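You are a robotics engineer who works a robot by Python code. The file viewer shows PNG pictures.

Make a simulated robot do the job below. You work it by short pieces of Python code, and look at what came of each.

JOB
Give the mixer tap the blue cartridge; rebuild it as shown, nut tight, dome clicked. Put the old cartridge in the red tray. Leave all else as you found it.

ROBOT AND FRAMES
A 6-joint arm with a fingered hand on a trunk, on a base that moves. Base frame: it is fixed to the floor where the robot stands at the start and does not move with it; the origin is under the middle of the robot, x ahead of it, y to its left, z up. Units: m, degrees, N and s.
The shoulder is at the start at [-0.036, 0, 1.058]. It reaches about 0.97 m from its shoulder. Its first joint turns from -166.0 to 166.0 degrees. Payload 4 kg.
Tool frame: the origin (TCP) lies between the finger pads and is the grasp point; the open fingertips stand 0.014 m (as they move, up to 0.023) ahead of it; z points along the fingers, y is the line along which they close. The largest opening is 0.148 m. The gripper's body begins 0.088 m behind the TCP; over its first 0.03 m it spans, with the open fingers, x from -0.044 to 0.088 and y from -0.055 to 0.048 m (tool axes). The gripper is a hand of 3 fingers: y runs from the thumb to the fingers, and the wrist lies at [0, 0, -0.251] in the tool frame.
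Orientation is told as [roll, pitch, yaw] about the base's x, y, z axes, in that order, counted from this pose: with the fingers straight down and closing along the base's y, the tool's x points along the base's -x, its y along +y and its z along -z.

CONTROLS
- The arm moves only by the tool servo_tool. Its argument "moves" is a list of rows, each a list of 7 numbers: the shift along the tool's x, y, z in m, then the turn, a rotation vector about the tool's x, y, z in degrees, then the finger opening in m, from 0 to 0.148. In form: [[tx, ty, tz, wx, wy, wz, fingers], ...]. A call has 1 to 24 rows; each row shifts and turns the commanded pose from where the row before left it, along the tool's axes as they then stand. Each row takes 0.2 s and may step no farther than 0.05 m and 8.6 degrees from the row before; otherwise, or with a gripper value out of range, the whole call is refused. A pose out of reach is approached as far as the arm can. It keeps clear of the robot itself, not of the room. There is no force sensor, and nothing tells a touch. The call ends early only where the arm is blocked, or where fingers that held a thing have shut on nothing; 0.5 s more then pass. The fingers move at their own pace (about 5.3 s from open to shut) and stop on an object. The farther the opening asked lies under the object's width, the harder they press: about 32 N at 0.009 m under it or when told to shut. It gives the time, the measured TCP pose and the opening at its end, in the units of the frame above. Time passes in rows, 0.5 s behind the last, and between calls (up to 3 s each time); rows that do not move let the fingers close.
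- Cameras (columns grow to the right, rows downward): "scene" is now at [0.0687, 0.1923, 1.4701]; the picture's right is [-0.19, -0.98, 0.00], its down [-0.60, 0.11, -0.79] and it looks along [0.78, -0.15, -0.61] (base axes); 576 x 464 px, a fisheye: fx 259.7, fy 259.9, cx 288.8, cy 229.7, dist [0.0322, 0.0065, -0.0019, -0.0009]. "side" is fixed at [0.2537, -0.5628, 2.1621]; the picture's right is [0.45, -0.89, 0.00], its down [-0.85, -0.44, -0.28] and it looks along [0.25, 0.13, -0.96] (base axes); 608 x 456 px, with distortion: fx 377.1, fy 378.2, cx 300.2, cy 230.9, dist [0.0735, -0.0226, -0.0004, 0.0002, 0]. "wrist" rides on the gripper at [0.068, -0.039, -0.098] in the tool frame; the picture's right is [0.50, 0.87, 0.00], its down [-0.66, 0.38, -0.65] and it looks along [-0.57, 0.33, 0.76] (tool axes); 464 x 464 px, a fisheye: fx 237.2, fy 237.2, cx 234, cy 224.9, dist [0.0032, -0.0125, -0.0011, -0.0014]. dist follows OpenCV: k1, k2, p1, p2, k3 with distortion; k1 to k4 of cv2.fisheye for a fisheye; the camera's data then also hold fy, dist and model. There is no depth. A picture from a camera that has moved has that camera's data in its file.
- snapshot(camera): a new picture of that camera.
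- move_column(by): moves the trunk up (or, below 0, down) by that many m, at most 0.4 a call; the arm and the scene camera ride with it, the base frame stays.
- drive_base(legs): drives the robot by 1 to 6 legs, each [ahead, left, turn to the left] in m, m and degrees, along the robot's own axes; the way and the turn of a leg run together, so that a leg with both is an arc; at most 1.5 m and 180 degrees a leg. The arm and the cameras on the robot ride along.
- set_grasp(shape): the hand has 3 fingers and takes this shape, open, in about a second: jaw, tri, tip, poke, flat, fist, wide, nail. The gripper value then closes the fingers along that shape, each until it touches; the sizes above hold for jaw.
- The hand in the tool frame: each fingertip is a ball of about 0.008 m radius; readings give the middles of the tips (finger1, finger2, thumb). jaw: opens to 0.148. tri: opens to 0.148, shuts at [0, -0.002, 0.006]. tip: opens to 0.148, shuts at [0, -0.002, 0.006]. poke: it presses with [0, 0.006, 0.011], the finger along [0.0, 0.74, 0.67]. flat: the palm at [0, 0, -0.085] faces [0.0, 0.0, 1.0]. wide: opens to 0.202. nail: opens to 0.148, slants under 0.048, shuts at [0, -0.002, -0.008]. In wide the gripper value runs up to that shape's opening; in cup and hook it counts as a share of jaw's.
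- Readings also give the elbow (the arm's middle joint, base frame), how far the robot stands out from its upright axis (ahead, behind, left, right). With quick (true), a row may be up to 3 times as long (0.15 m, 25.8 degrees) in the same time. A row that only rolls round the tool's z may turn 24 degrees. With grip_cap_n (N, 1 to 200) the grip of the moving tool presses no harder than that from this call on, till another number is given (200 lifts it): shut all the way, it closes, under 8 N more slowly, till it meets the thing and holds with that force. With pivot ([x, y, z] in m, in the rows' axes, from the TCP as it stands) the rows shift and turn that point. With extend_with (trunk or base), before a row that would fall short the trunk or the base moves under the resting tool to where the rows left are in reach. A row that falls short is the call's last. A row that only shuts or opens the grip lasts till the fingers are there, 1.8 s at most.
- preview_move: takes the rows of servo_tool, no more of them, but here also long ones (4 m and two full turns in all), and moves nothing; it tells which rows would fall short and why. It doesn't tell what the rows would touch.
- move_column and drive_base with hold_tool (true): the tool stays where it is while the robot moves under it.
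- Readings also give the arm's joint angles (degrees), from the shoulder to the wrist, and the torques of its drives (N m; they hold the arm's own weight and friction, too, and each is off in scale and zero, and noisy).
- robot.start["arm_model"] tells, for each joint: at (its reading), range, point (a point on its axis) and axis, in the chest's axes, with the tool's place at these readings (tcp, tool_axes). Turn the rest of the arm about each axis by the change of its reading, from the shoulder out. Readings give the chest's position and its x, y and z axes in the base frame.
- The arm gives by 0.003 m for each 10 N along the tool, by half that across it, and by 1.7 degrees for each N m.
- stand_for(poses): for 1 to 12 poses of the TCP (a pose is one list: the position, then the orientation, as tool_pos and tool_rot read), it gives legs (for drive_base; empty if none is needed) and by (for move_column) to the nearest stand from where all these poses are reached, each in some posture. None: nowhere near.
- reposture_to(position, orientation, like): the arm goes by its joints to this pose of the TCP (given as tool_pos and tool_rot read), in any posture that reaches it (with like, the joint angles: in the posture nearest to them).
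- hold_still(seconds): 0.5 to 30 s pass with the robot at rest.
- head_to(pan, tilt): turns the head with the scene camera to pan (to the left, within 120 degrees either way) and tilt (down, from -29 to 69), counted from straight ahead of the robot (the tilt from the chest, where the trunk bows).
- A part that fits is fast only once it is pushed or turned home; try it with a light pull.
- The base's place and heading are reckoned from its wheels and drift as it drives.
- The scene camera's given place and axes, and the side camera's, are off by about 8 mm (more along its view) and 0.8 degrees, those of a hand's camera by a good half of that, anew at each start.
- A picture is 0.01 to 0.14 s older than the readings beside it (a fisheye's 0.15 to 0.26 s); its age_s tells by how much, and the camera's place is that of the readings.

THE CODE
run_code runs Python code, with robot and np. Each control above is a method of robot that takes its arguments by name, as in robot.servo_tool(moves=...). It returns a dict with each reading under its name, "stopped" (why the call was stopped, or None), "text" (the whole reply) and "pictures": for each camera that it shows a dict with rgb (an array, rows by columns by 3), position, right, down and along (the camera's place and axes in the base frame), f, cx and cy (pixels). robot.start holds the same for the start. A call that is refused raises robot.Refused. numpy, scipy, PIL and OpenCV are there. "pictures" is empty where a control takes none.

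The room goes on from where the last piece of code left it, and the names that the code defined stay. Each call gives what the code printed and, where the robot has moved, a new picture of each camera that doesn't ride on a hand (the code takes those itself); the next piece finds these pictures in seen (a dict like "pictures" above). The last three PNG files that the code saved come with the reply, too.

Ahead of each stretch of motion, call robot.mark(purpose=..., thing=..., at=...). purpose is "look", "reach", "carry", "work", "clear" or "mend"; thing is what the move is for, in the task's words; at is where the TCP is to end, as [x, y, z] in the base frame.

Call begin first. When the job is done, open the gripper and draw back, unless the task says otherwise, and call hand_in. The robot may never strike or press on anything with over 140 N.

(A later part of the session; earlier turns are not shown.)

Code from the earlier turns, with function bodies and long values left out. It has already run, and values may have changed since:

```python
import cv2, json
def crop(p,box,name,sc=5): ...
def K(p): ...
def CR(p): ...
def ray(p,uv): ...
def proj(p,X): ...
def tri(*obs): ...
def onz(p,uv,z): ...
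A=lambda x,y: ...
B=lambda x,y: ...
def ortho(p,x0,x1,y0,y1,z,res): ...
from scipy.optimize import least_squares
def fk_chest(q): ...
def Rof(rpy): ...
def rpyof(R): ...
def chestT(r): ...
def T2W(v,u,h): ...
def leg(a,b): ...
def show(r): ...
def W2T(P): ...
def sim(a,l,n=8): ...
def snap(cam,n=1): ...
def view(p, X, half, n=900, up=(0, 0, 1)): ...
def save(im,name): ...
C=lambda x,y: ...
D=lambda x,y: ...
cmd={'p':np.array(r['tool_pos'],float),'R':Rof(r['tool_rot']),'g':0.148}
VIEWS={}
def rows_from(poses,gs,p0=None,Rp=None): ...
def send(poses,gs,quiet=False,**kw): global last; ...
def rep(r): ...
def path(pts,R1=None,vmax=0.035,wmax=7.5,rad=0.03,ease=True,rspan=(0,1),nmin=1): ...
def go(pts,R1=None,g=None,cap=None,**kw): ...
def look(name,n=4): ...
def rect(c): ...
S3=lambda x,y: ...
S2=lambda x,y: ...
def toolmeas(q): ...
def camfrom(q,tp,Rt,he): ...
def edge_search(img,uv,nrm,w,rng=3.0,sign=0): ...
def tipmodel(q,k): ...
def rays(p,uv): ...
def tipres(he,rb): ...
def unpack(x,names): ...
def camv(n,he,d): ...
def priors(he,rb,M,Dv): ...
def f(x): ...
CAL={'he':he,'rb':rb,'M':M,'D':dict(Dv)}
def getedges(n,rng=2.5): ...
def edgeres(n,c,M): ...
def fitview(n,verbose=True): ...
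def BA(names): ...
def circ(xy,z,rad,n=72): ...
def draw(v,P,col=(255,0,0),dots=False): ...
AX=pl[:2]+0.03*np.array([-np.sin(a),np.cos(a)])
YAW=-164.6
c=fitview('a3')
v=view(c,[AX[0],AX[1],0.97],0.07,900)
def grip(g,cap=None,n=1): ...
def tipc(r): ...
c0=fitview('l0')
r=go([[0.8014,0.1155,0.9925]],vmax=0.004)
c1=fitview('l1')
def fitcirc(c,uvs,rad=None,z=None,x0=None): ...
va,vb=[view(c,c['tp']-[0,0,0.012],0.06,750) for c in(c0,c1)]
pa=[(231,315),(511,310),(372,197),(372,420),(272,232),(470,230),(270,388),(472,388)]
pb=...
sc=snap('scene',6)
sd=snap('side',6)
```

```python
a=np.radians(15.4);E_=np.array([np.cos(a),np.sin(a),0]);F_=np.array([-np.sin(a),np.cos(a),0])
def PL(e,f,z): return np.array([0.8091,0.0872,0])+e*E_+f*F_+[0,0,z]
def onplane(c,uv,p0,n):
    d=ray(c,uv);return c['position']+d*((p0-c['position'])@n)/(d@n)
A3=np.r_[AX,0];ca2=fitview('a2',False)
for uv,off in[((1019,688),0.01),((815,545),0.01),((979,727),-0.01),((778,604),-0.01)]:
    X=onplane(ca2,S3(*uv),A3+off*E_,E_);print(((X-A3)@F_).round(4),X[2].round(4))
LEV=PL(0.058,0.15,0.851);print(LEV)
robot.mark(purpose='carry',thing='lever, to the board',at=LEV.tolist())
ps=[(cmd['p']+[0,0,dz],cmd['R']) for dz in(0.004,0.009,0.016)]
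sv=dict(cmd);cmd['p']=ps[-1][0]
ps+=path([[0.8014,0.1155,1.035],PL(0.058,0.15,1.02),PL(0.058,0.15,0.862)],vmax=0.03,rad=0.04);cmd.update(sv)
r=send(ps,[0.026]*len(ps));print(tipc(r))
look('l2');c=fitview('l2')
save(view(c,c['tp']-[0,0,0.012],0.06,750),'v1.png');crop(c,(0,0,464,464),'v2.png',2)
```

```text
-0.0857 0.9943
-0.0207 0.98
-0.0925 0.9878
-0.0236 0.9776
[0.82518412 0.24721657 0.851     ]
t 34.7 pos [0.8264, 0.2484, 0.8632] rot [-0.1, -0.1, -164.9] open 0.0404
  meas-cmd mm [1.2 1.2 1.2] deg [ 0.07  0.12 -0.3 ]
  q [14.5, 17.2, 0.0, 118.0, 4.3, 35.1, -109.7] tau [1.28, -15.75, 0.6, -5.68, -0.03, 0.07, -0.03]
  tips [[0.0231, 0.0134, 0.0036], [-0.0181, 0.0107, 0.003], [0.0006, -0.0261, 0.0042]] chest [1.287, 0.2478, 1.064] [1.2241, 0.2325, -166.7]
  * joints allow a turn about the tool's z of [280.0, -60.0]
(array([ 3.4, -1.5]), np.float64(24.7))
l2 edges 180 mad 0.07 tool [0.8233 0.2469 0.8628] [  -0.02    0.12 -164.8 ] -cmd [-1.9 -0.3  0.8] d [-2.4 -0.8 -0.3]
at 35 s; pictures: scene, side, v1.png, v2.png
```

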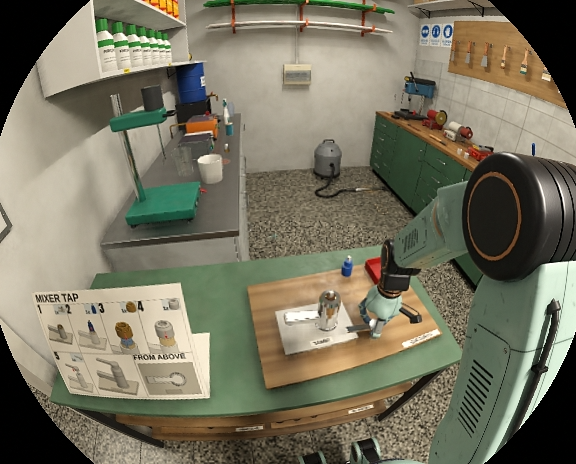

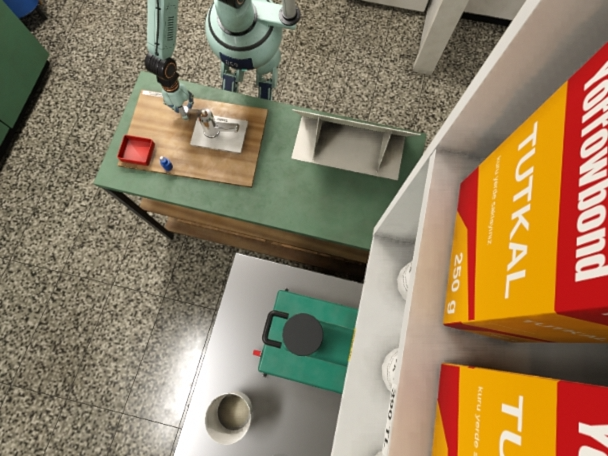

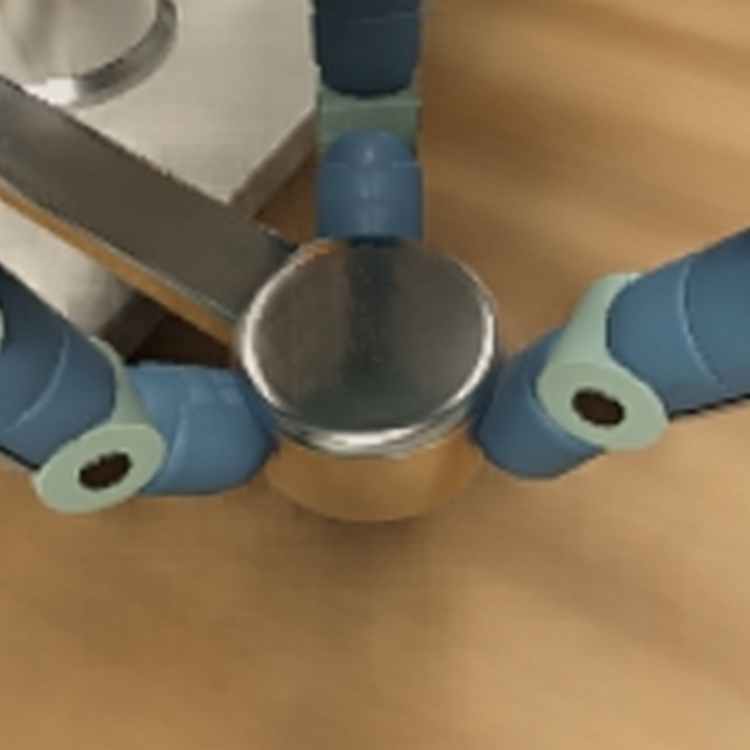

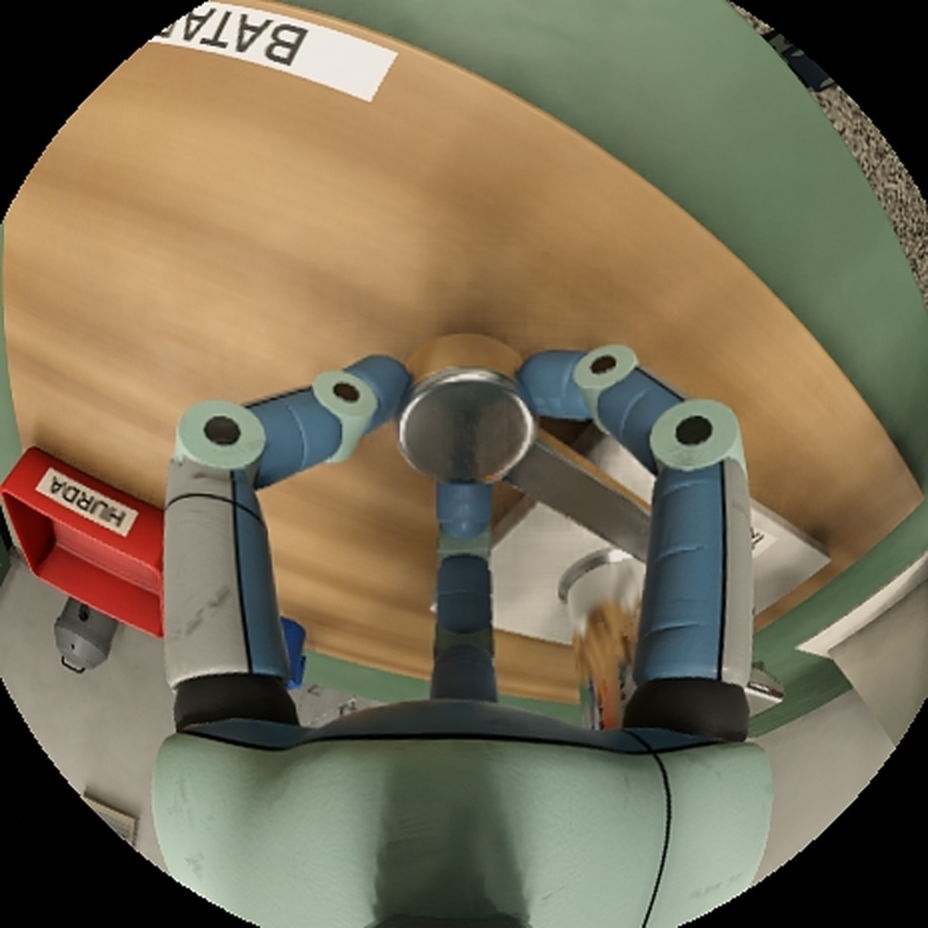

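```python
vl=view(c,c['tp']-[0,0,0.012],0.06,750)
def topix(v,c,uvs): return proj(c,[v['position']+ray(v,u) for u in uvs])
top2=topix(vl,c,[(235,345),(502,340),(368,234),(368,457),(275,265),(463,265),(275,422),(463,422)])
bot2=topix(vl,c,[(266,470),(300,502),(340,517),(375,520),(415,514),(450,496),(482,462)])
top0=topix(va,c0,pa)
BA(['w3','a1','a2','a3','l2'])
def setframe():
    global AX,E_,F_,ZB,ZP,PC
    pl=CAL['M']['plate'];a=np.radians(pl[2]);E_=np.array([np.cos(a),np.sin(a),0]);F_=np.array([-np.sin(a),np.cos(a),0])
    AX=pl[:2]+0.03*F_[:2];ZB=CAL['M']['board'][5];ZP=pl[5];print('AX',AX.round(4),'ZB',round(ZB,4),'ZP',round(ZP,4))
setframe()
c0=fitview('l0');c=fitview('l2')
for rad in(0.0195,0.02,0.0205):
    print(rad,fitcirc(c0,top0,rad=rad,x0=[.8,.116,.98]),fitcirc(c,top2,rad=rad,x0=[.825,.247,.86]),fitcirc(c,bot2,rad=rad,x0=[.825,.247,.84]))
```

```text
cost 93.32764896179685 [ 6.18 -1.66 -5.13] [-0.22 -0.32 -0.05]
plate [ 0.8094  0.0878 15.402   0.0698  0.0995  0.842 ]
board [ 0.7573  0.171  15.9395  0.1696  0.2593  0.8277]
w3 edges 206 mad 0.07 tool [0.8712 0.4277 1.1398] [   0.08   -0.02 -166.7 ] -cmd [ 1.3  0.4 -0.1] d [ 1.7 -0.2  0.2]
a1 edges 286 mad 0.07 tool [0.8223 0.232  1.0866] [  -0.04   -0.1  -165.32] -cmd [0.3 2.  1.6] d [ 0.   1.3 -0.2]
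a2 edges 240 mad 0.06 tool [0.7967 0.1191 1.0207] [  -0.17   -0.02 -164.9 ] -cmd [-0.3  1.1  0.7] d [-0.1  0.4  0.5]
a3 edges 228 mad 0.07 tool [0.8013 0.1156 0.9765] [  -0.04   -0.06 -164.84] -cmd [-0.1  0.1 -1. ] d [ 0.1 -0.5 -1.5]
l2 edges 178 mad 0.08 tool [0.8237 0.2474 0.8633] [  -0.04    0.04 -164.85] -cmd [-1.5  0.2  1.3] d [-2.  -0.4  0.2]
AX [0.8014 0.1167] ZB 0.8277 ZP 0.842
l0 edges 226 mad 0.06 tool [0.8011 0.1159 0.9765] [  -0.06   -0.11 -164.84] -cmd [-0.3  0.4 -1. ] d [ 0.1 -0.4 -1.2]
l2 edges 178 mad 0.08 tool [0.8237 0.2474 0.8632] [  -0.03    0.04 -164.85] -cmd [-1.5  0.2  1.2] d [-2.  -0.4  0.2]
0.0195 (array([0.8045, 0.1186, 0.9877]), np.float64(0.65)) (array([0.8277, 0.2502, 0.8675]), np.float64(0.78)) (array([0.8273, 0.2502, 0.8478]), np.float64(0.08))
0.02 (array([0.803 , 0.1172, 0.9854]), np.float64(0.67)) (array([0.8262, 0.2487, 0.865 ]), np.float64(0.8)) (array([0.8258, 0.2488, 0.8448]), np.float64(0.08))
0.0205 (array([0.8015, 0.1157, 0.983 ]), np.float64(0.68)) (array([0.8248, 0.2473, 0.8625]), np.float64(0.82)) (array([0.8244, 0.2474, 0.8417]), np.float64(0.08))
at 35 s; pictures: none, as the robot has not moved
```

```python
LEV=np.r_[cmd['p'][:2],0.8472]
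r=go([LEV],vmax=0.005)
look('l3');c3=fitview('l3')
robot.mark(purpose='clear',thing='lever',at=(LEV+[0,0,0.04]).tolist())
r=grip(0.056)
look('l4');c4=fitview('l4')
va,vb=[view(c,c['tp']-[0,0,0.012],0.06,750) for c in(c3,c4)]
save(np.hstack([va['rgb'],vb['rgb']]),'v1.png')
```

```text
t 35.5 pos [0.8254, 0.2476, 0.8497] rot [-0.2, -0.1, -164.9] open 0.0409
  meas-cmd mm [0.2 0.4 2.5] deg [ 0.17  0.15 -0.3 ]
  q [14.4, 18.7, 0.0, 118.4, 4.4, 33.2, -109.8] tau [0.63, -15.2, 0.72, -4.21, -0.14, 0.22, 0.0]
  tips [[0.0231, 0.0134, 0.0036], [-0.0185, 0.0117, 0.0038], [0.0006, -0.0261, 0.0042]] chest [1.287, 0.2478, 1.0641] [1.224, 0.2325, -166.7]
  * joints allow a turn about the tool's z of [280.0, -60.0]
l3 edges 148 mad 0.08 tool [0.8243 0.2474 0.8501] [  -0.09    0.03 -164.84] -cmd [-0.9  0.2  2.9] d [-1.5  0.1 -0.3]
t 36.5 pos [0.8255, 0.2484, 0.8477] rot [-0.1, -0.1, -164.9] open 0.0569
  meas-cmd mm [0.3 1.2 0.5] deg [ 0.07  0.12 -0.3 ]
  q [14.4, 18.9, 0.0, 118.5, 4.6, 32.9, -109.9] tau [0.96, -16.3, 0.6, -4.6, -0.03, 0.03, -0.07]
  tips [[0.0308, 0.0185, 0.0068], [-0.0296, 0.0179, 0.0047], [-0.0005, -0.0363, 0.0062]] chest [1.287, 0.2478, 1.064] [1.2241, 0.2325, -166.7]
  * joints allow a turn about the tool's z of [280.0, -60.0]
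l4 edges 135 mad 0.07 tool [0.8244 0.2474 0.8466] [  -0.07    0.02 -164.84] -cmd [-0.8  0.2 -0.6] d [-1.9 -0.7 -1.3]
at 37 s; pictures: scene, side, v1.png
```

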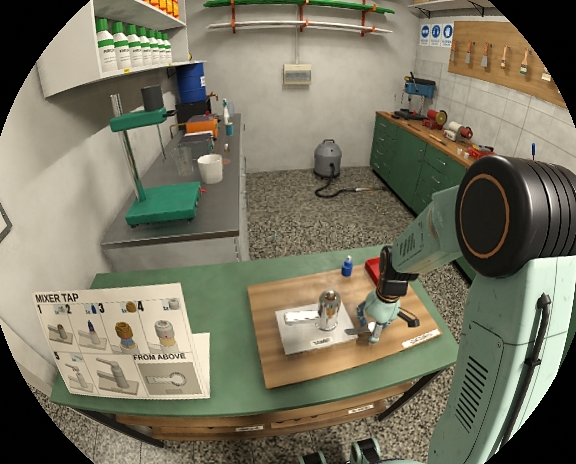

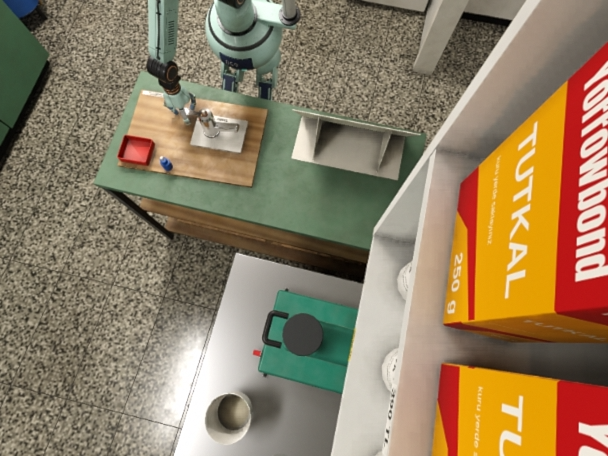

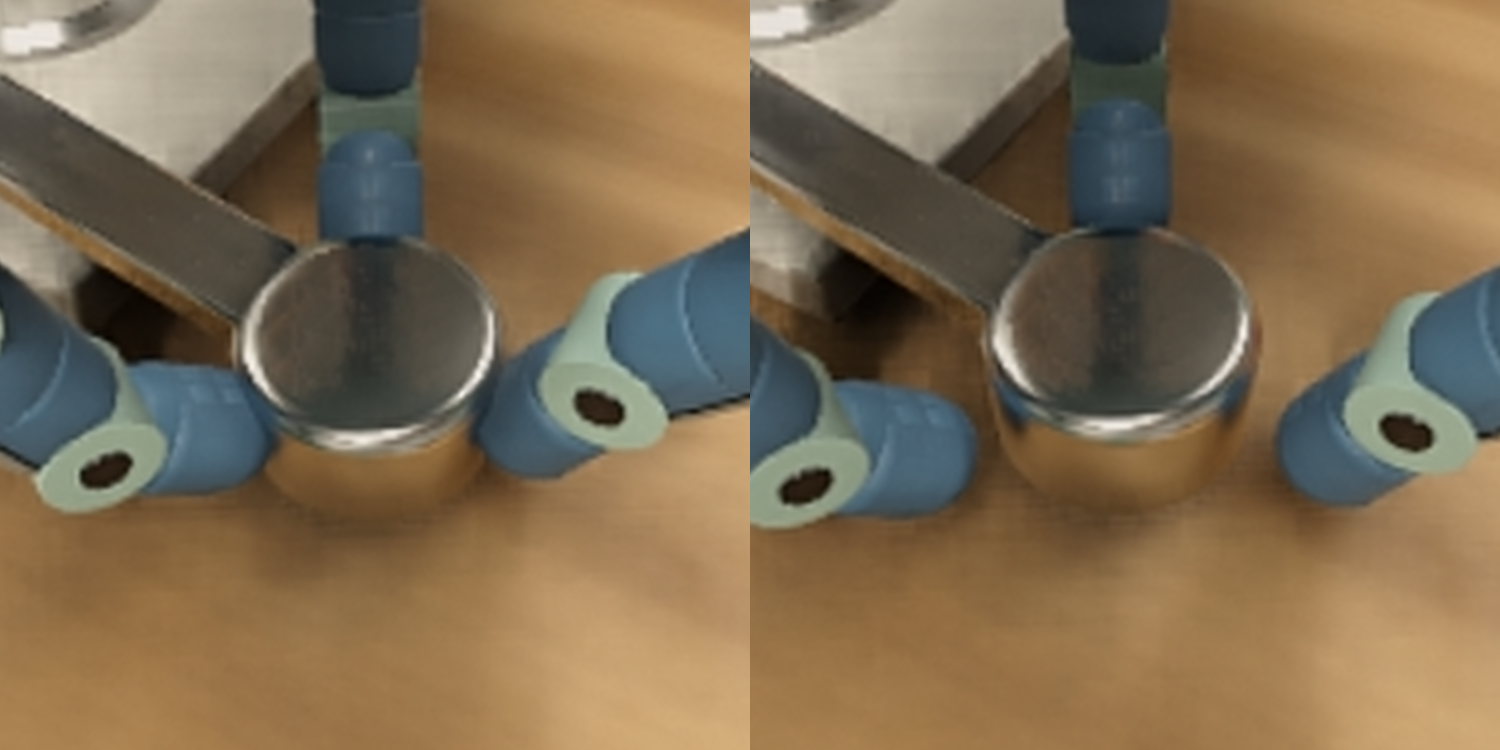

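```python
TX=np.array([0.8017,0.1161])
def AT(z): return np.r_[TX,z]
robot.mark(purpose='reach',thing='dome',at=AT(0.935).tolist())
r=go([np.r_[LEV[:2],0.93],np.r_[LEV[:2]*0.8+TX*0.2,1.015],AT(1.02),AT(0.985)],g=0.068,vmax=0.035,rad=0.035)
look('d0');c=fitview('d0')
v=view(c,np.r_[AX,0.945],0.06,900);save(v,'v1.png')
sc=snap('scene',6);sd=snap('side',6)
save(np.hstack([view(sc,[AX[0],AX[1],0.94],0.07,700)['rgb'],view(sd,[AX[0],AX[1],0.94],0.07,700)['rgb']]),'v2.png')
```

```text
t 39.2 pos [0.8022, 0.1181, 0.9852] rot [-0.2, -0.1, -164.9] open 0.0681
  meas-cmd mm [0.5 2.  0.2] deg [ 0.17  0.15 -0.3 ]
  q [-2.3, 10.0, 0.0, 103.8, -0.6, 56.2, -89.4] tau [-0.48, -15.3, 0.65, -6.56, -0.01, -0.01, -0.01]
  tips [[0.0358, 0.0209, 0.0062], [-0.0365, 0.0212, 0.0048], [-0.0005, -0.0417, 0.0055]] chest [1.287, 0.2479, 1.064] [1.2241, 0.2325, -166.7]
  * joints allow a turn about the tool's z of [260.0, -80.0]
d0 edges 238 mad 0.06 tool [0.8021 0.1167 0.9852] [  -0.1     0.02 -164.85] -cmd [0.4 0.6 0.2] d [-0.5 -0.8  0.1]
at 39 s; pictures: scene, side, v1.png, v2.png
```

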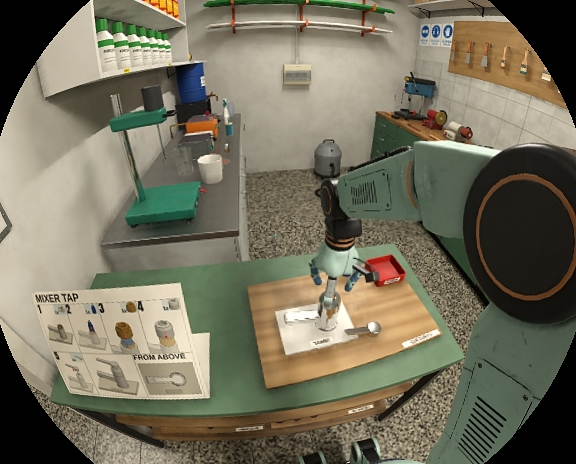

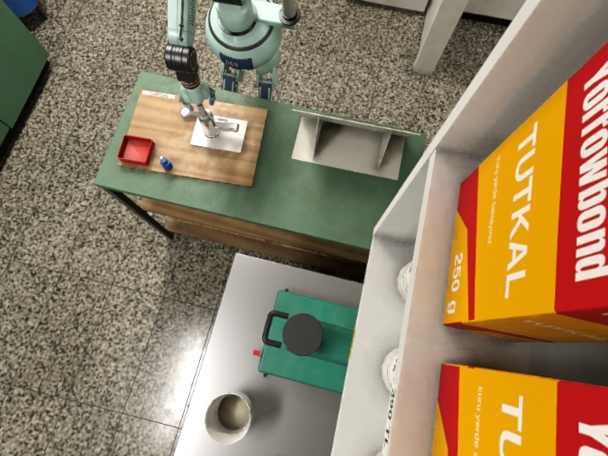

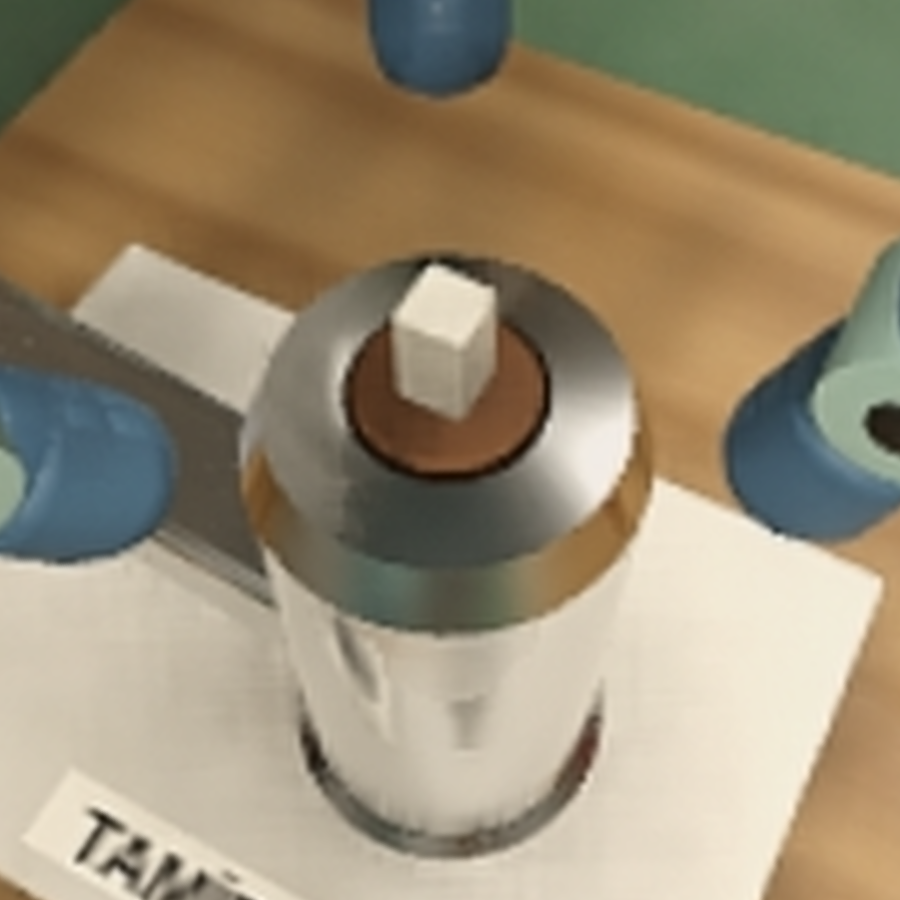

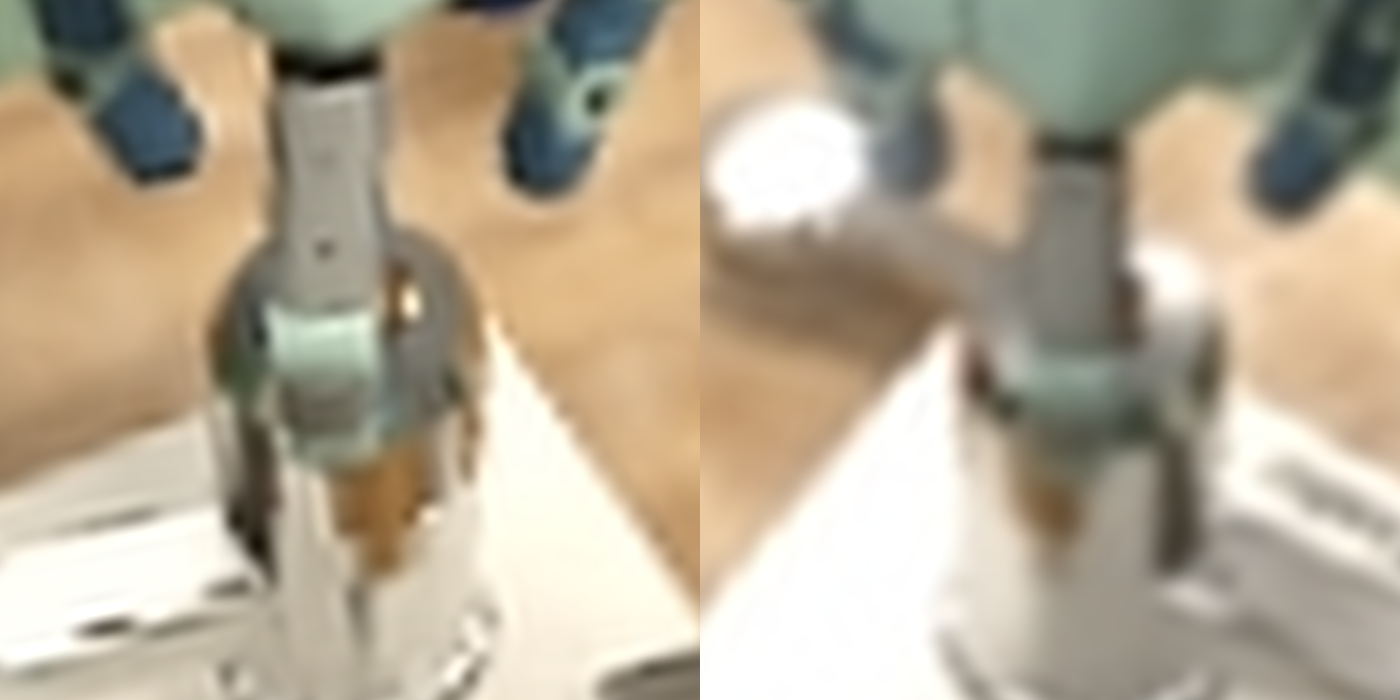

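```python
for z in(0.974,0.976,0.978):
    P=np.array([onz(v,u,z) for u in[(435,262),(495,288),(458,345),(394,314)]]);d=np.roll(P,-1,0)-P
    print(z,P.mean(0).round(4),np.linalg.norm(d,axis=1).round(4),np.degrees(np.arctan2(d[:,1],d[:,0])).round(1)%90)
def fitrz(c,uvs,xy):
    d=np.array([ray(c,u) for u in uvs])
    def f(x):
        P=c['position']+d*((x[1]-c['position'][2])/d[:,2])[:,None];return (np.hypot(P[:,0]-xy[0],P[:,1]-xy[1])-x[0])*1000
    so=least_squares(f,[0.02,0.95],x_scale=0.001);return so.x.round(4),so.fun.round(1)
print('hole',fitrz(v,[(344,398),(552,396),(448,481),(375,458),(521,458)],AX))
print('cone',fitrz(v,[(261,430),(636,425),(448,568),(320,522),(578,523)],AX))
print('shoulder',fitrz(v,[(241,470),(655,470),(448,633),(305,585),(595,585)],AX))
r=go([AT(0.931)],g=0.064,vmax=0.018)
r=grip(0.040);print(tipc(r))
look('d1');c0=fitview('d1')
robot.mark(purpose='work',thing='dome: pull it off',at=AT(0.99).tolist())
r=go([AT(0.946)],vmax=0.004);print(tipc(r))
look('d2');c1=fitview('d2')
va,vb=[view(c,c['tp']-[0,0,0.0],0.06,750) for c in(c0,c1)]
save(np.hstack([va['rgb'],vb['rgb']]),'v1.png')
```

```text
0.974 [0.8    0.1147 0.974 ] [0.008  0.0091 0.0084 0.0089] [14.6 15.3 13.  12.3]
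0.976 [0.8011 0.1158 0.976 ] [0.0078 0.0089 0.0083 0.0087] [14.9 15.6 13.2 12. ]
0.978 [0.8022 0.1168 0.978 ] [0.0077 0.0088 0.0082 0.0085] [15.1 15.8 12.7 12.2]
hole (array([0.0129, 0.9592]), array([ 0.2, -0.2, -0.1,  0.2, -0. ]))
cone (array([0.0234, 0.9581]), array([ 0.2, -0.1,  0.2, -0.1, -0.1]))
shoulder (array([0.0273, 0.9473]), array([ 0.2, -0.2, -0.2,  0.1,  0.2]))
t 40.2 pos [0.801, 0.1161, 0.931] rot [-0.1, -0.1, -164.9] open 0.0627
  meas-cmd mm [-0.7  0.   0. ] deg [ 0.07  0.12 -0.3 ]
  q [-2.4, 14.4, 0.0, 107.2, -0.6, 48.4, -89.2] tau [0.08, -16.19, 0.58, -5.27, -0.1, 0.03, 0.01]
  tips [[0.0338, 0.0197, 0.0064], [-0.0348, 0.0199, 0.0071], [0.0, -0.0401, 0.0066]] chest [1.2868, 0.2478, 1.064] [1.224, 0.2325, -166.7]
  * joints allow a turn about the tool's z of [260.0, -80.0]
t 41.4 pos [0.8007, 0.1166, 0.9308] rot [-0.2, -0.1, -164.8] open 0.0498
  meas-cmd mm [-1.   0.5 -0.2] deg [ 0.17  0.15 -0.2 ]
  q [-2.3, 14.4, 0.0, 107.2, -0.7, 48.3, -89.3] tau [-0.38, -16.87, 0.51, -6.31, 0.29, 0.37, 0.04]
  tips [[0.0279, 0.0159, 0.0042], [-0.0269, 0.0157, 0.005], [0.0003, -0.0326, 0.0043]] chest [1.2867, 0.2479, 1.064] [1.224, 0.2326, -166.7]
  * joints allow a turn about the tool's z of [260.0, -80.0]
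(array([ 0.6, -0.6]), np.float64(32.0))
d1 edges 218 mad 0.07 tool [0.8011 0.1162 0.9301] [  -0.05   -0.04 -164.74] -cmd [-0.6  0.1 -0.9] d [-0.5 -0.5 -0.5]
t 42.7 pos [0.8013, 0.1173, 0.9473] rot [-0.1, -0.2, -164.9] open 0.0499
  meas-cmd mm [-0.4  1.2  1.3] deg [ 0.04  0.22 -0.3 ]
  q [-2.2, 12.9, 0.0, 106.3, -0.6, 50.6, -89.4] tau [0.34, -15.54, 0.24, -6.16, -0.02, 0.17, -0.02]
  tips [[0.0272, 0.0168, 0.0051], [-0.0269, 0.0157, 0.005], [-0.0004, -0.0327, 0.0057]] chest [1.2869, 0.2479, 1.064] [1.224, 0.2325, -166.7]
  * joints allow a turn about the tool's z of [260.0, -80.0]
(array([ 0.5, -0.8]), np.float64(32.0))
d2 edges 212 mad 0.07 tool [0.8018 0.1164 0.9458] [  -0.02   -0.13 -164.83] -cmd [ 0.1  0.3 -0.2] d [ 0.1 -0.8 -1.7]
at 43 s; pictures: scene, side, v1.png
```

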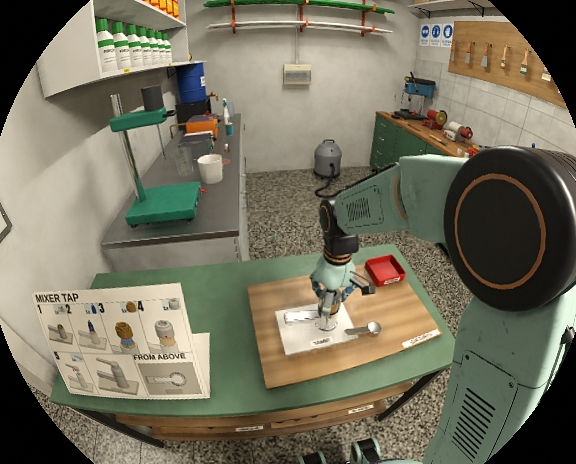

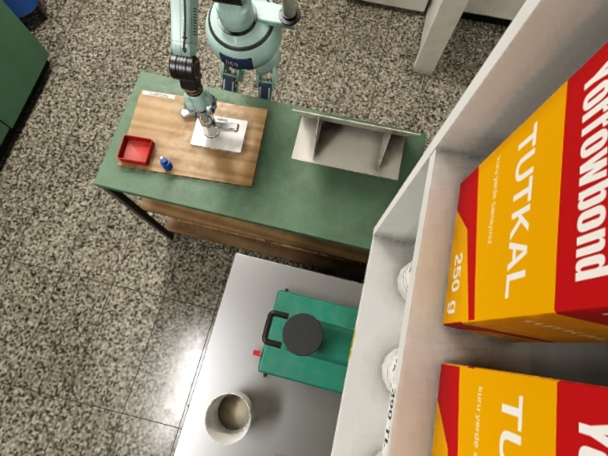

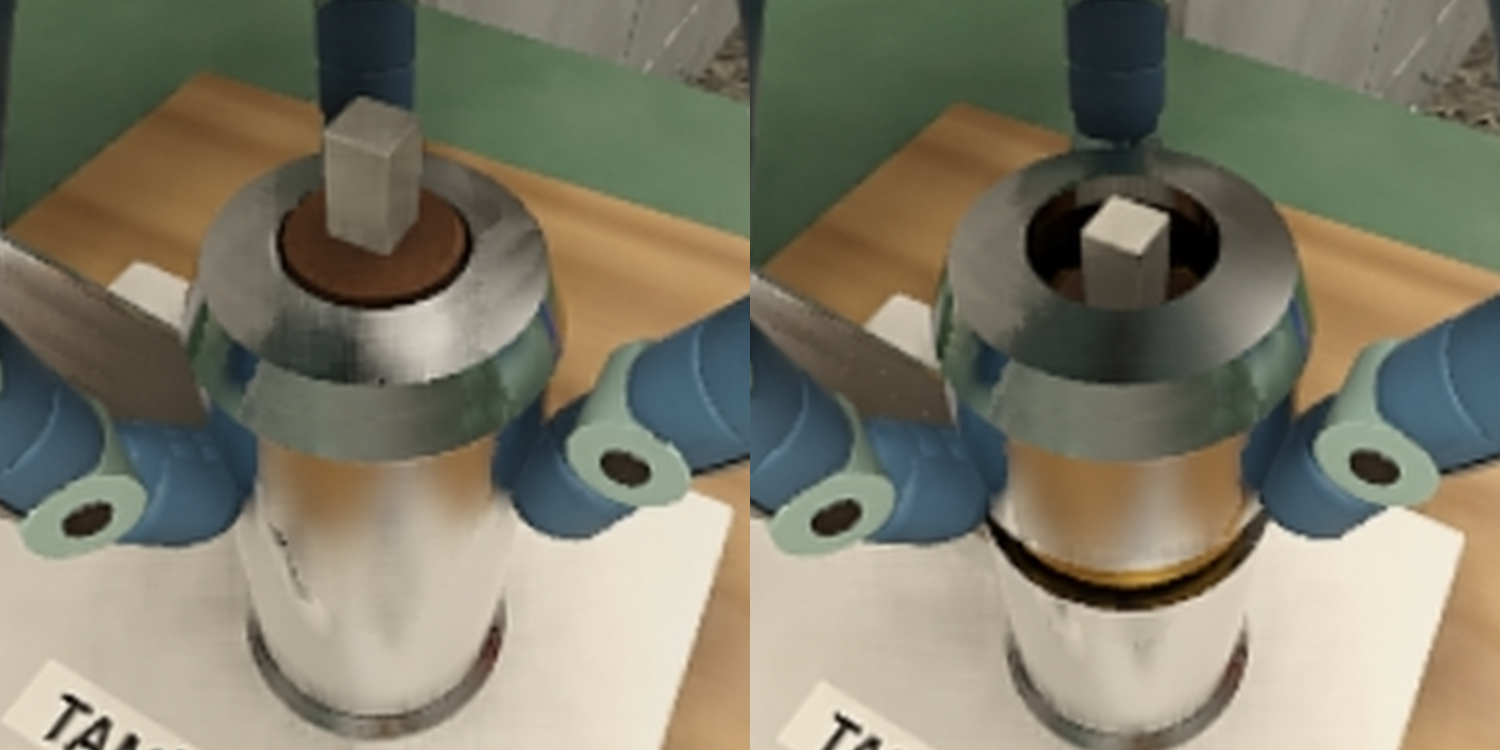

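```python
def zoncyl(c,uv,xy,rad):
    d=ray(c,uv);o=c['position'][:2]-xy;A_=d[:2]@d[:2];B_=o@d[:2];t=(-B_-np.sqrt(B_*B_-A_*(o@o-rad*rad)))/A_;return (c['position']+t*d).round(4)
print('dome bottom',zoncyl(vb,(372,571),AX,0.0273),'body top',zoncyl(vb,(378,609),AX,0.027),'shoulder',zoncyl(vb,(372,461),AX,0.0273),zoncyl(va,(372,462),AX,0.0273))
print('stem',tri((v,(458,345)),(va,(388,155))),tri((v,(435,262)),(va,(360,96))))
off=c1['tp'][2]-zoncyl(vb,(372,571),AX,0.0273)[2];print(off)
DOME=PL(0.055,0.26,ZB+off-0.0008);print(DOME)
robot.mark(purpose='carry',thing='dome, to the board',at=DOME.tolist())
def lift_then(dzs,pts,R1=None,g=None,**kw):
    ps=[(cmd['p']+[0,0,dz],cmd['R']) for dz in dzs]
    sv=dict(cmd);cmd['p']=ps[-1][0];ps+=path(pts,R1,**kw);cmd.update(sv)
    return send(ps,[cmd['g'] if g is None else g]*len(ps))
r=lift_then([0.006,0.016,0.028,0.04],[AT(1.04),np.r_[DOME[:2],1.0],DOME+[0,0,0.012]],vmax=0.035,rad=0.035)
look('d3');c=fitview('d3')
save(view(c,c['tp'],0.06,750),'v1.png')
```

```text
dome bottom [0.8217 0.135  0.9319] body top [0.8208 0.1355 0.9174] shoulder [0.8216 0.1351 0.9619] [0.8214 0.1354 0.9472]
stem (array([0.8043, 0.1211, 0.9761]), array([0.0002, 0.0002])) (array([0.7982, 0.1111, 0.9764]), array([0.0002, 0.0002]))
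0.013905671231913885
[0.79307156 0.35246984 0.84083179]
t 46.8 pos [0.7936, 0.3517, 0.8546] rot [-0.1, -0.1, -164.8] open 0.05
  meas-cmd mm [ 0.5 -0.8  1.8] deg [ 0.07  0.12 -0.2 ]
  q [27.4, 23.7, 0.0, 109.1, 7.4, 38.5, -124.8] tau [2.1, -17.18, 0.53, -5.7, -0.03, 0.03, -0.04]
  tips [[0.028, 0.0166, 0.0047], [-0.0269, 0.0157, 0.005], [-0.0004, -0.0327, 0.0057]] chest [1.287, 0.2478, 1.064] [1.2241, 0.2325, -166.7]
  * joints allow a turn about the tool's z of [290.0, -40.0]
d3 edges 160 mad 0.08 tool [0.7915 0.3521 0.854 ] [   0.02    0.11 -164.81] -cmd [-1.5 -0.4  1.1] d [-2.2  0.4 -0. ]
at 47 s; pictures: scene, side, v1.png
```

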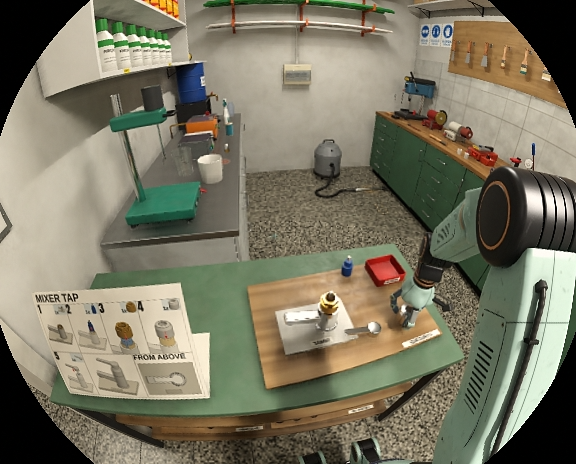

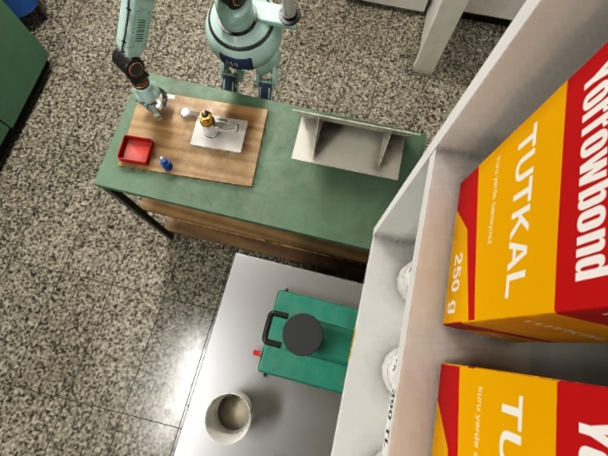

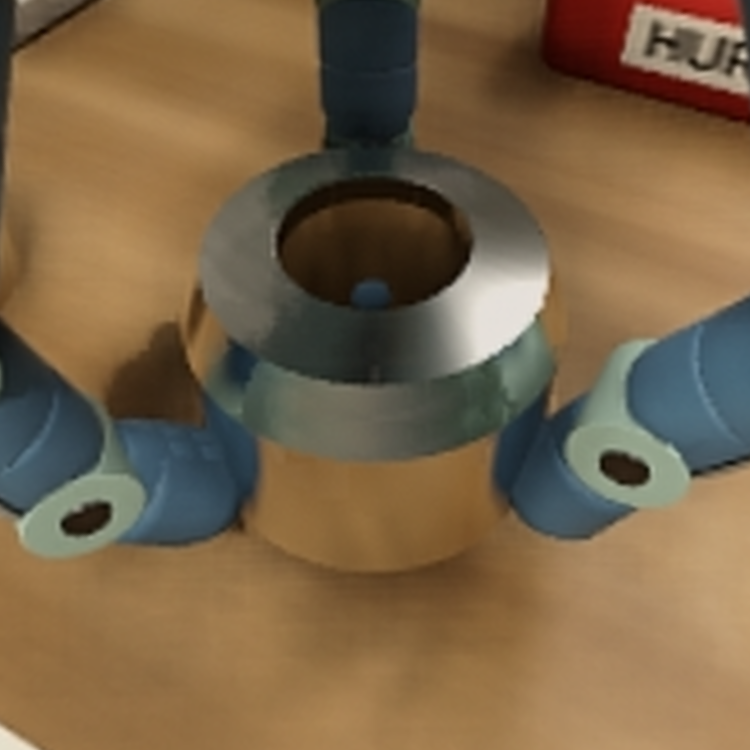

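```python
DOME[2]=0.8418
r=go([DOME],vmax=0.005)
robot.mark(purpose='clear',thing='dome',at=(DOME+[0,0,0.07]).tolist())
r=grip(0.064)
look('d4');c4=fitview('d4');save(view(c4,c4['tp'],0.06,750),'v0.png')
robot.mark(purpose='reach',thing='nut',at=AT(0.94).tolist())
ps=[(cmd['p']+[0,0,dz],cmd['R']) for dz in(0.01,0.03,0.058)]
sv=dict(cmd);cmd['p']=ps[-1][0]
ps+=path([np.r_[DOME[:2],0.96],np.r_[DOME[:2]*.7+TX*.3,1.03],AT(1.03),AT(0.99)],250.,vmax=0.035,wmax=21,rad=0.04);cmd.update(sv)
print(len(ps));print(robot.preview_move(moves=rows_from(ps,[0.06]*len(ps)))['text'])
r=send(ps,[0.064]*3+[0.06]*(len(ps)-3),quick=True)
look('n0');c=fitview('n0')
v=view(c,np.r_[AX,0.94],0.05,900);save(v,'v1.png');crop(c,(0,0,464,464),'v2.png',2)
```

```text
t 47.6 pos [0.7925, 0.3517, 0.8455] rot [-0.2, -0.1, -164.8] open 0.0502
  meas-cmd mm [-0.6 -0.8  3.7] deg [ 0.17  0.15 -0.2 ]
  q [27.3, 24.7, 0.0, 109.1, 7.5, 37.5, -124.8] tau [1.26, -12.91, 0.84, -3.74, -0.06, -0.09, 0.05]
  tips [[0.028, 0.0166, 0.0047], [-0.0269, 0.0157, 0.005], [-0.0004, -0.0327, 0.0057]] chest [1.2869, 0.2487, 1.0641] [1.2241, 0.2325, -166.7]
  * joints allow a turn about the tool's z of [290.0, -40.0]
t 48.9 pos [0.7922, 0.3516, 0.846] rot [0.0, -0.1, -164.9] open 0.0648
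  meas-cmd mm [-0.9 -0.9  4.2] deg [-0.03  0.1  -0.3 ]
  q [27.3, 24.6, 0.0, 109.2, 7.8, 37.3, -125.0] tau [0.38, -13.06, 0.76, -1.98, -0.18, 0.21, 0.01]
  tips [[0.0327, 0.0185, 0.0051], [-0.0336, 0.0193, 0.0064], [0.0002, -0.0421, 0.0063]] chest [1.2868, 0.2489, 1.064] [1.224, 0.2326, -166.7]
  * joints allow a turn about the tool's z of [290.0, -40.0]
d4 edges 138 mad 0.08 tool [0.7911 0.3524 0.8456] [  -0.13   -0.06 -164.87] -cmd [-2.  -0.   3.8] d [-2.   0.5 -0.8]
17
would fall short: row 7, 8, 9, 10, 11, 12, 13, 14, 15, 16 (row 7: joint 6 at its end (1 is at the shoulder); short by 0.016 m and 13.0 degrees; another posture of the arm reaches the last pose; with extend_with the robot looks for a place from which the rows are in reach)
fingertips at the last pose, as now bent (base frame): [[0.779, 0.085, 0.986], [0.785, 0.152, 0.985], [0.843, 0.113, 0.985]]
t 50.8 pos [0.7927, 0.3391, 0.9674] rot [-0.2, 0.5, -113.5] open 0.0603
  meas-cmd mm [ -9.  223.  -22.6] deg [  0.1   -0.76 161.1 ]
  q [26.6, 12.5, 0.0, 104.7, 4.9, 53.8, -172.3] tau [1.36, -14.83, 0.32, -6.41, -0.01, 0.19, 0.06]
  tips [[0.0331, 0.0186, 0.0056], [-0.0319, 0.0189, 0.0064], [0.0005, -0.0377, 0.0057]] chest [1.2861, 0.2478, 1.065] [1.224, 0.2326, -166.7]
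  * out of reach, approached as far as the arm can row 7 (row 7: joint 6 at its end (1 is at the shoulder); short by 0.017 m and 13.0 degrees)
  * joints allow a turn about the tool's z of [340.0, 0.0]
n0 edges 312 mad 0.16 tool [0.7919 0.3394 0.9671] [  -0.28    0.5  -113.54] -cmd [ -9.8 223.3 -22.9] d [-1.   0.4 -0. ]
at 51 s; pictures: scene, side, v0.png, v1.png, v2.png
```

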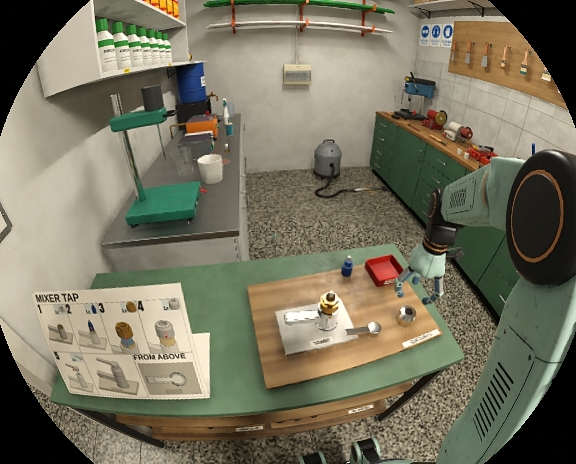

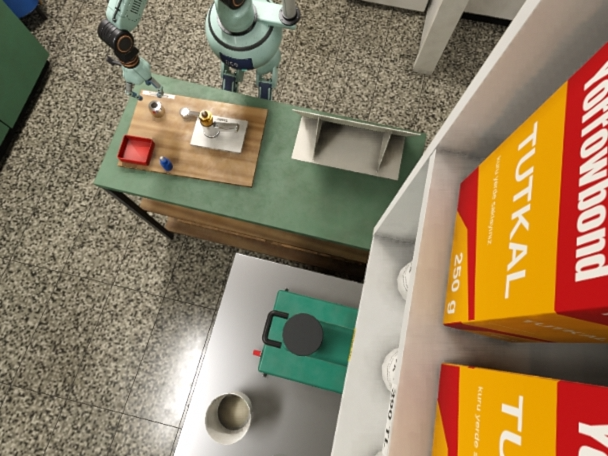

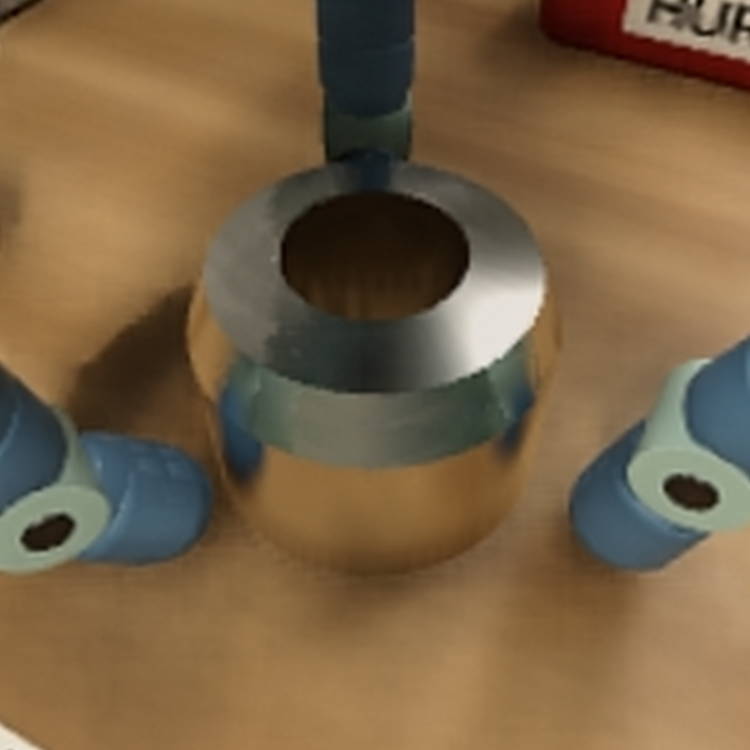

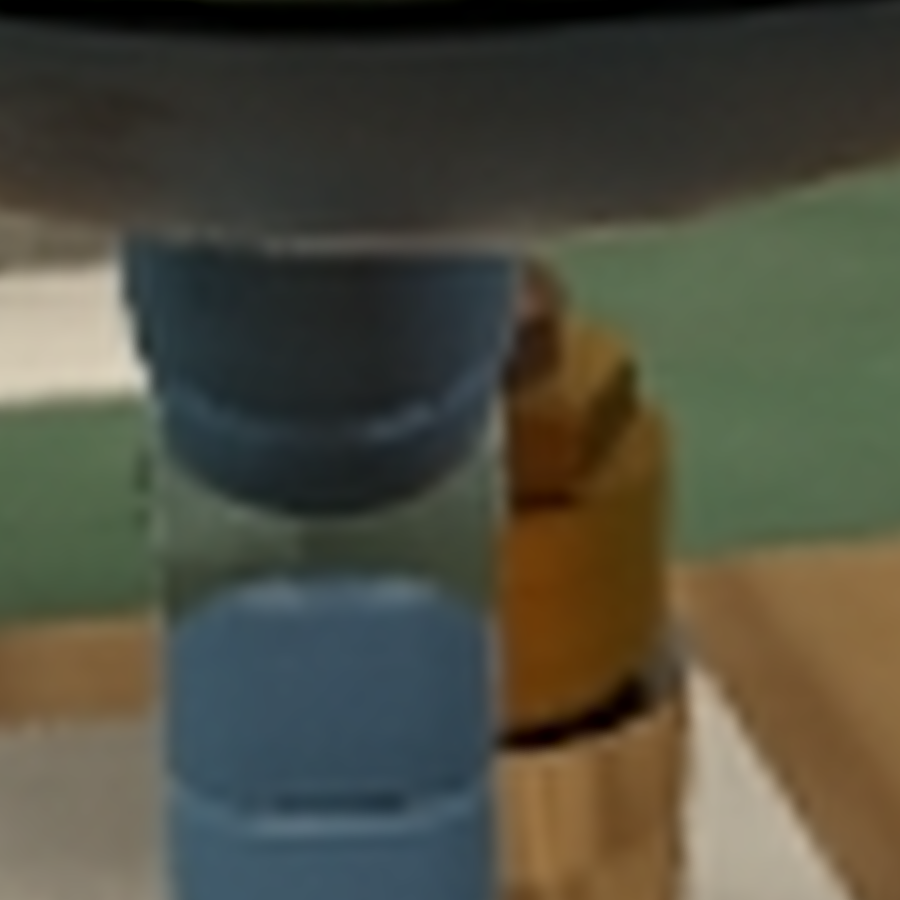

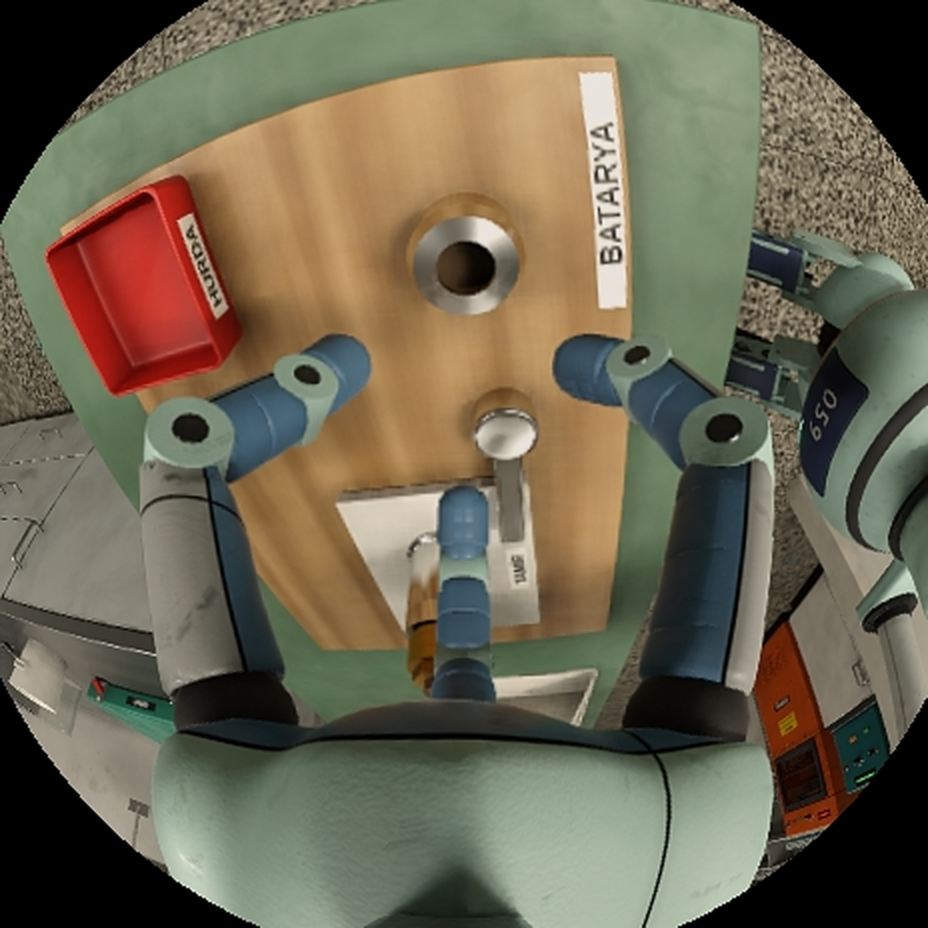

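```python
cmd.update(p=np.array([0.7926,0.3388,0.9669]),R=Rof([-0.15,0.55,-113.3]),g=0.06);VIEWS['n0']['cmd']=dict(cmd)
_send=send
def send(poses,gs,quiet=False,**kw):
    t=robot.preview_move(moves=rows_from(poses[:24],gs[:24]))['text']
    if 'every row is in reach' not in t: raise RuntimeError(t)
    return _send(poses,gs,quiet,**kw)
def level(ps):
    out=[]
    for i,(p,R) in enumerate(ps):
        e=rpyof(R);k=1-(i+1)/len(ps);out.append((p,Rof([e[0]*k,e[1]*k,e[2]])))
    return out
robot.mark(purpose='reach',thing='nut',at=AT(0.94).tolist())
ps=level(path([[0.795,0.27,1.025],AT(1.025),AT(0.99)],-301.3,vmax=0.035,wmax=22,rad=0.04));print(len(ps))
r=send(ps,[0.06]*len(ps),quick=True)
look('n1');c=fitview('n1')
v=view(c,np.r_[AX,0.94],0.05,900);save(v,'v1.png');crop(c,(0,0,464,464),'v2.png',2)
```

```text
16
t 54.4 pos [0.7994, 0.1161, 0.9908] rot [-0.3, -0.3, -55.1] open 0.0602
  meas-cmd mm [-2.3  0.   0.8] deg [-0.42  0.07 -0.5 ]
  q [-2.1, 9.9, 0.0, 102.8, 0.1, 57.0, 160.3] tau [0.52, -15.76, 0.59, -5.71, 0.05, -0.01, -0.02]
  tips [[0.0331, 0.0186, 0.0056], [-0.0319, 0.0189, 0.0064], [0.0005, -0.0377, 0.0057]] chest [1.2862, 0.2477, 1.065] [1.2241, 0.2325, -166.7]
  * joints allow a turn about the tool's z of [10.0, -330.0]
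n1 edges 256 mad 0.21 tool [0.7981 0.1153 0.9915] [ -0.17   0.09 -53.66] -cmd [-3.6 -0.8  1.5] d [-1.2 -1.1  1.1]
at 54 s; pictures: scene, side, v1.png, v2.png
```

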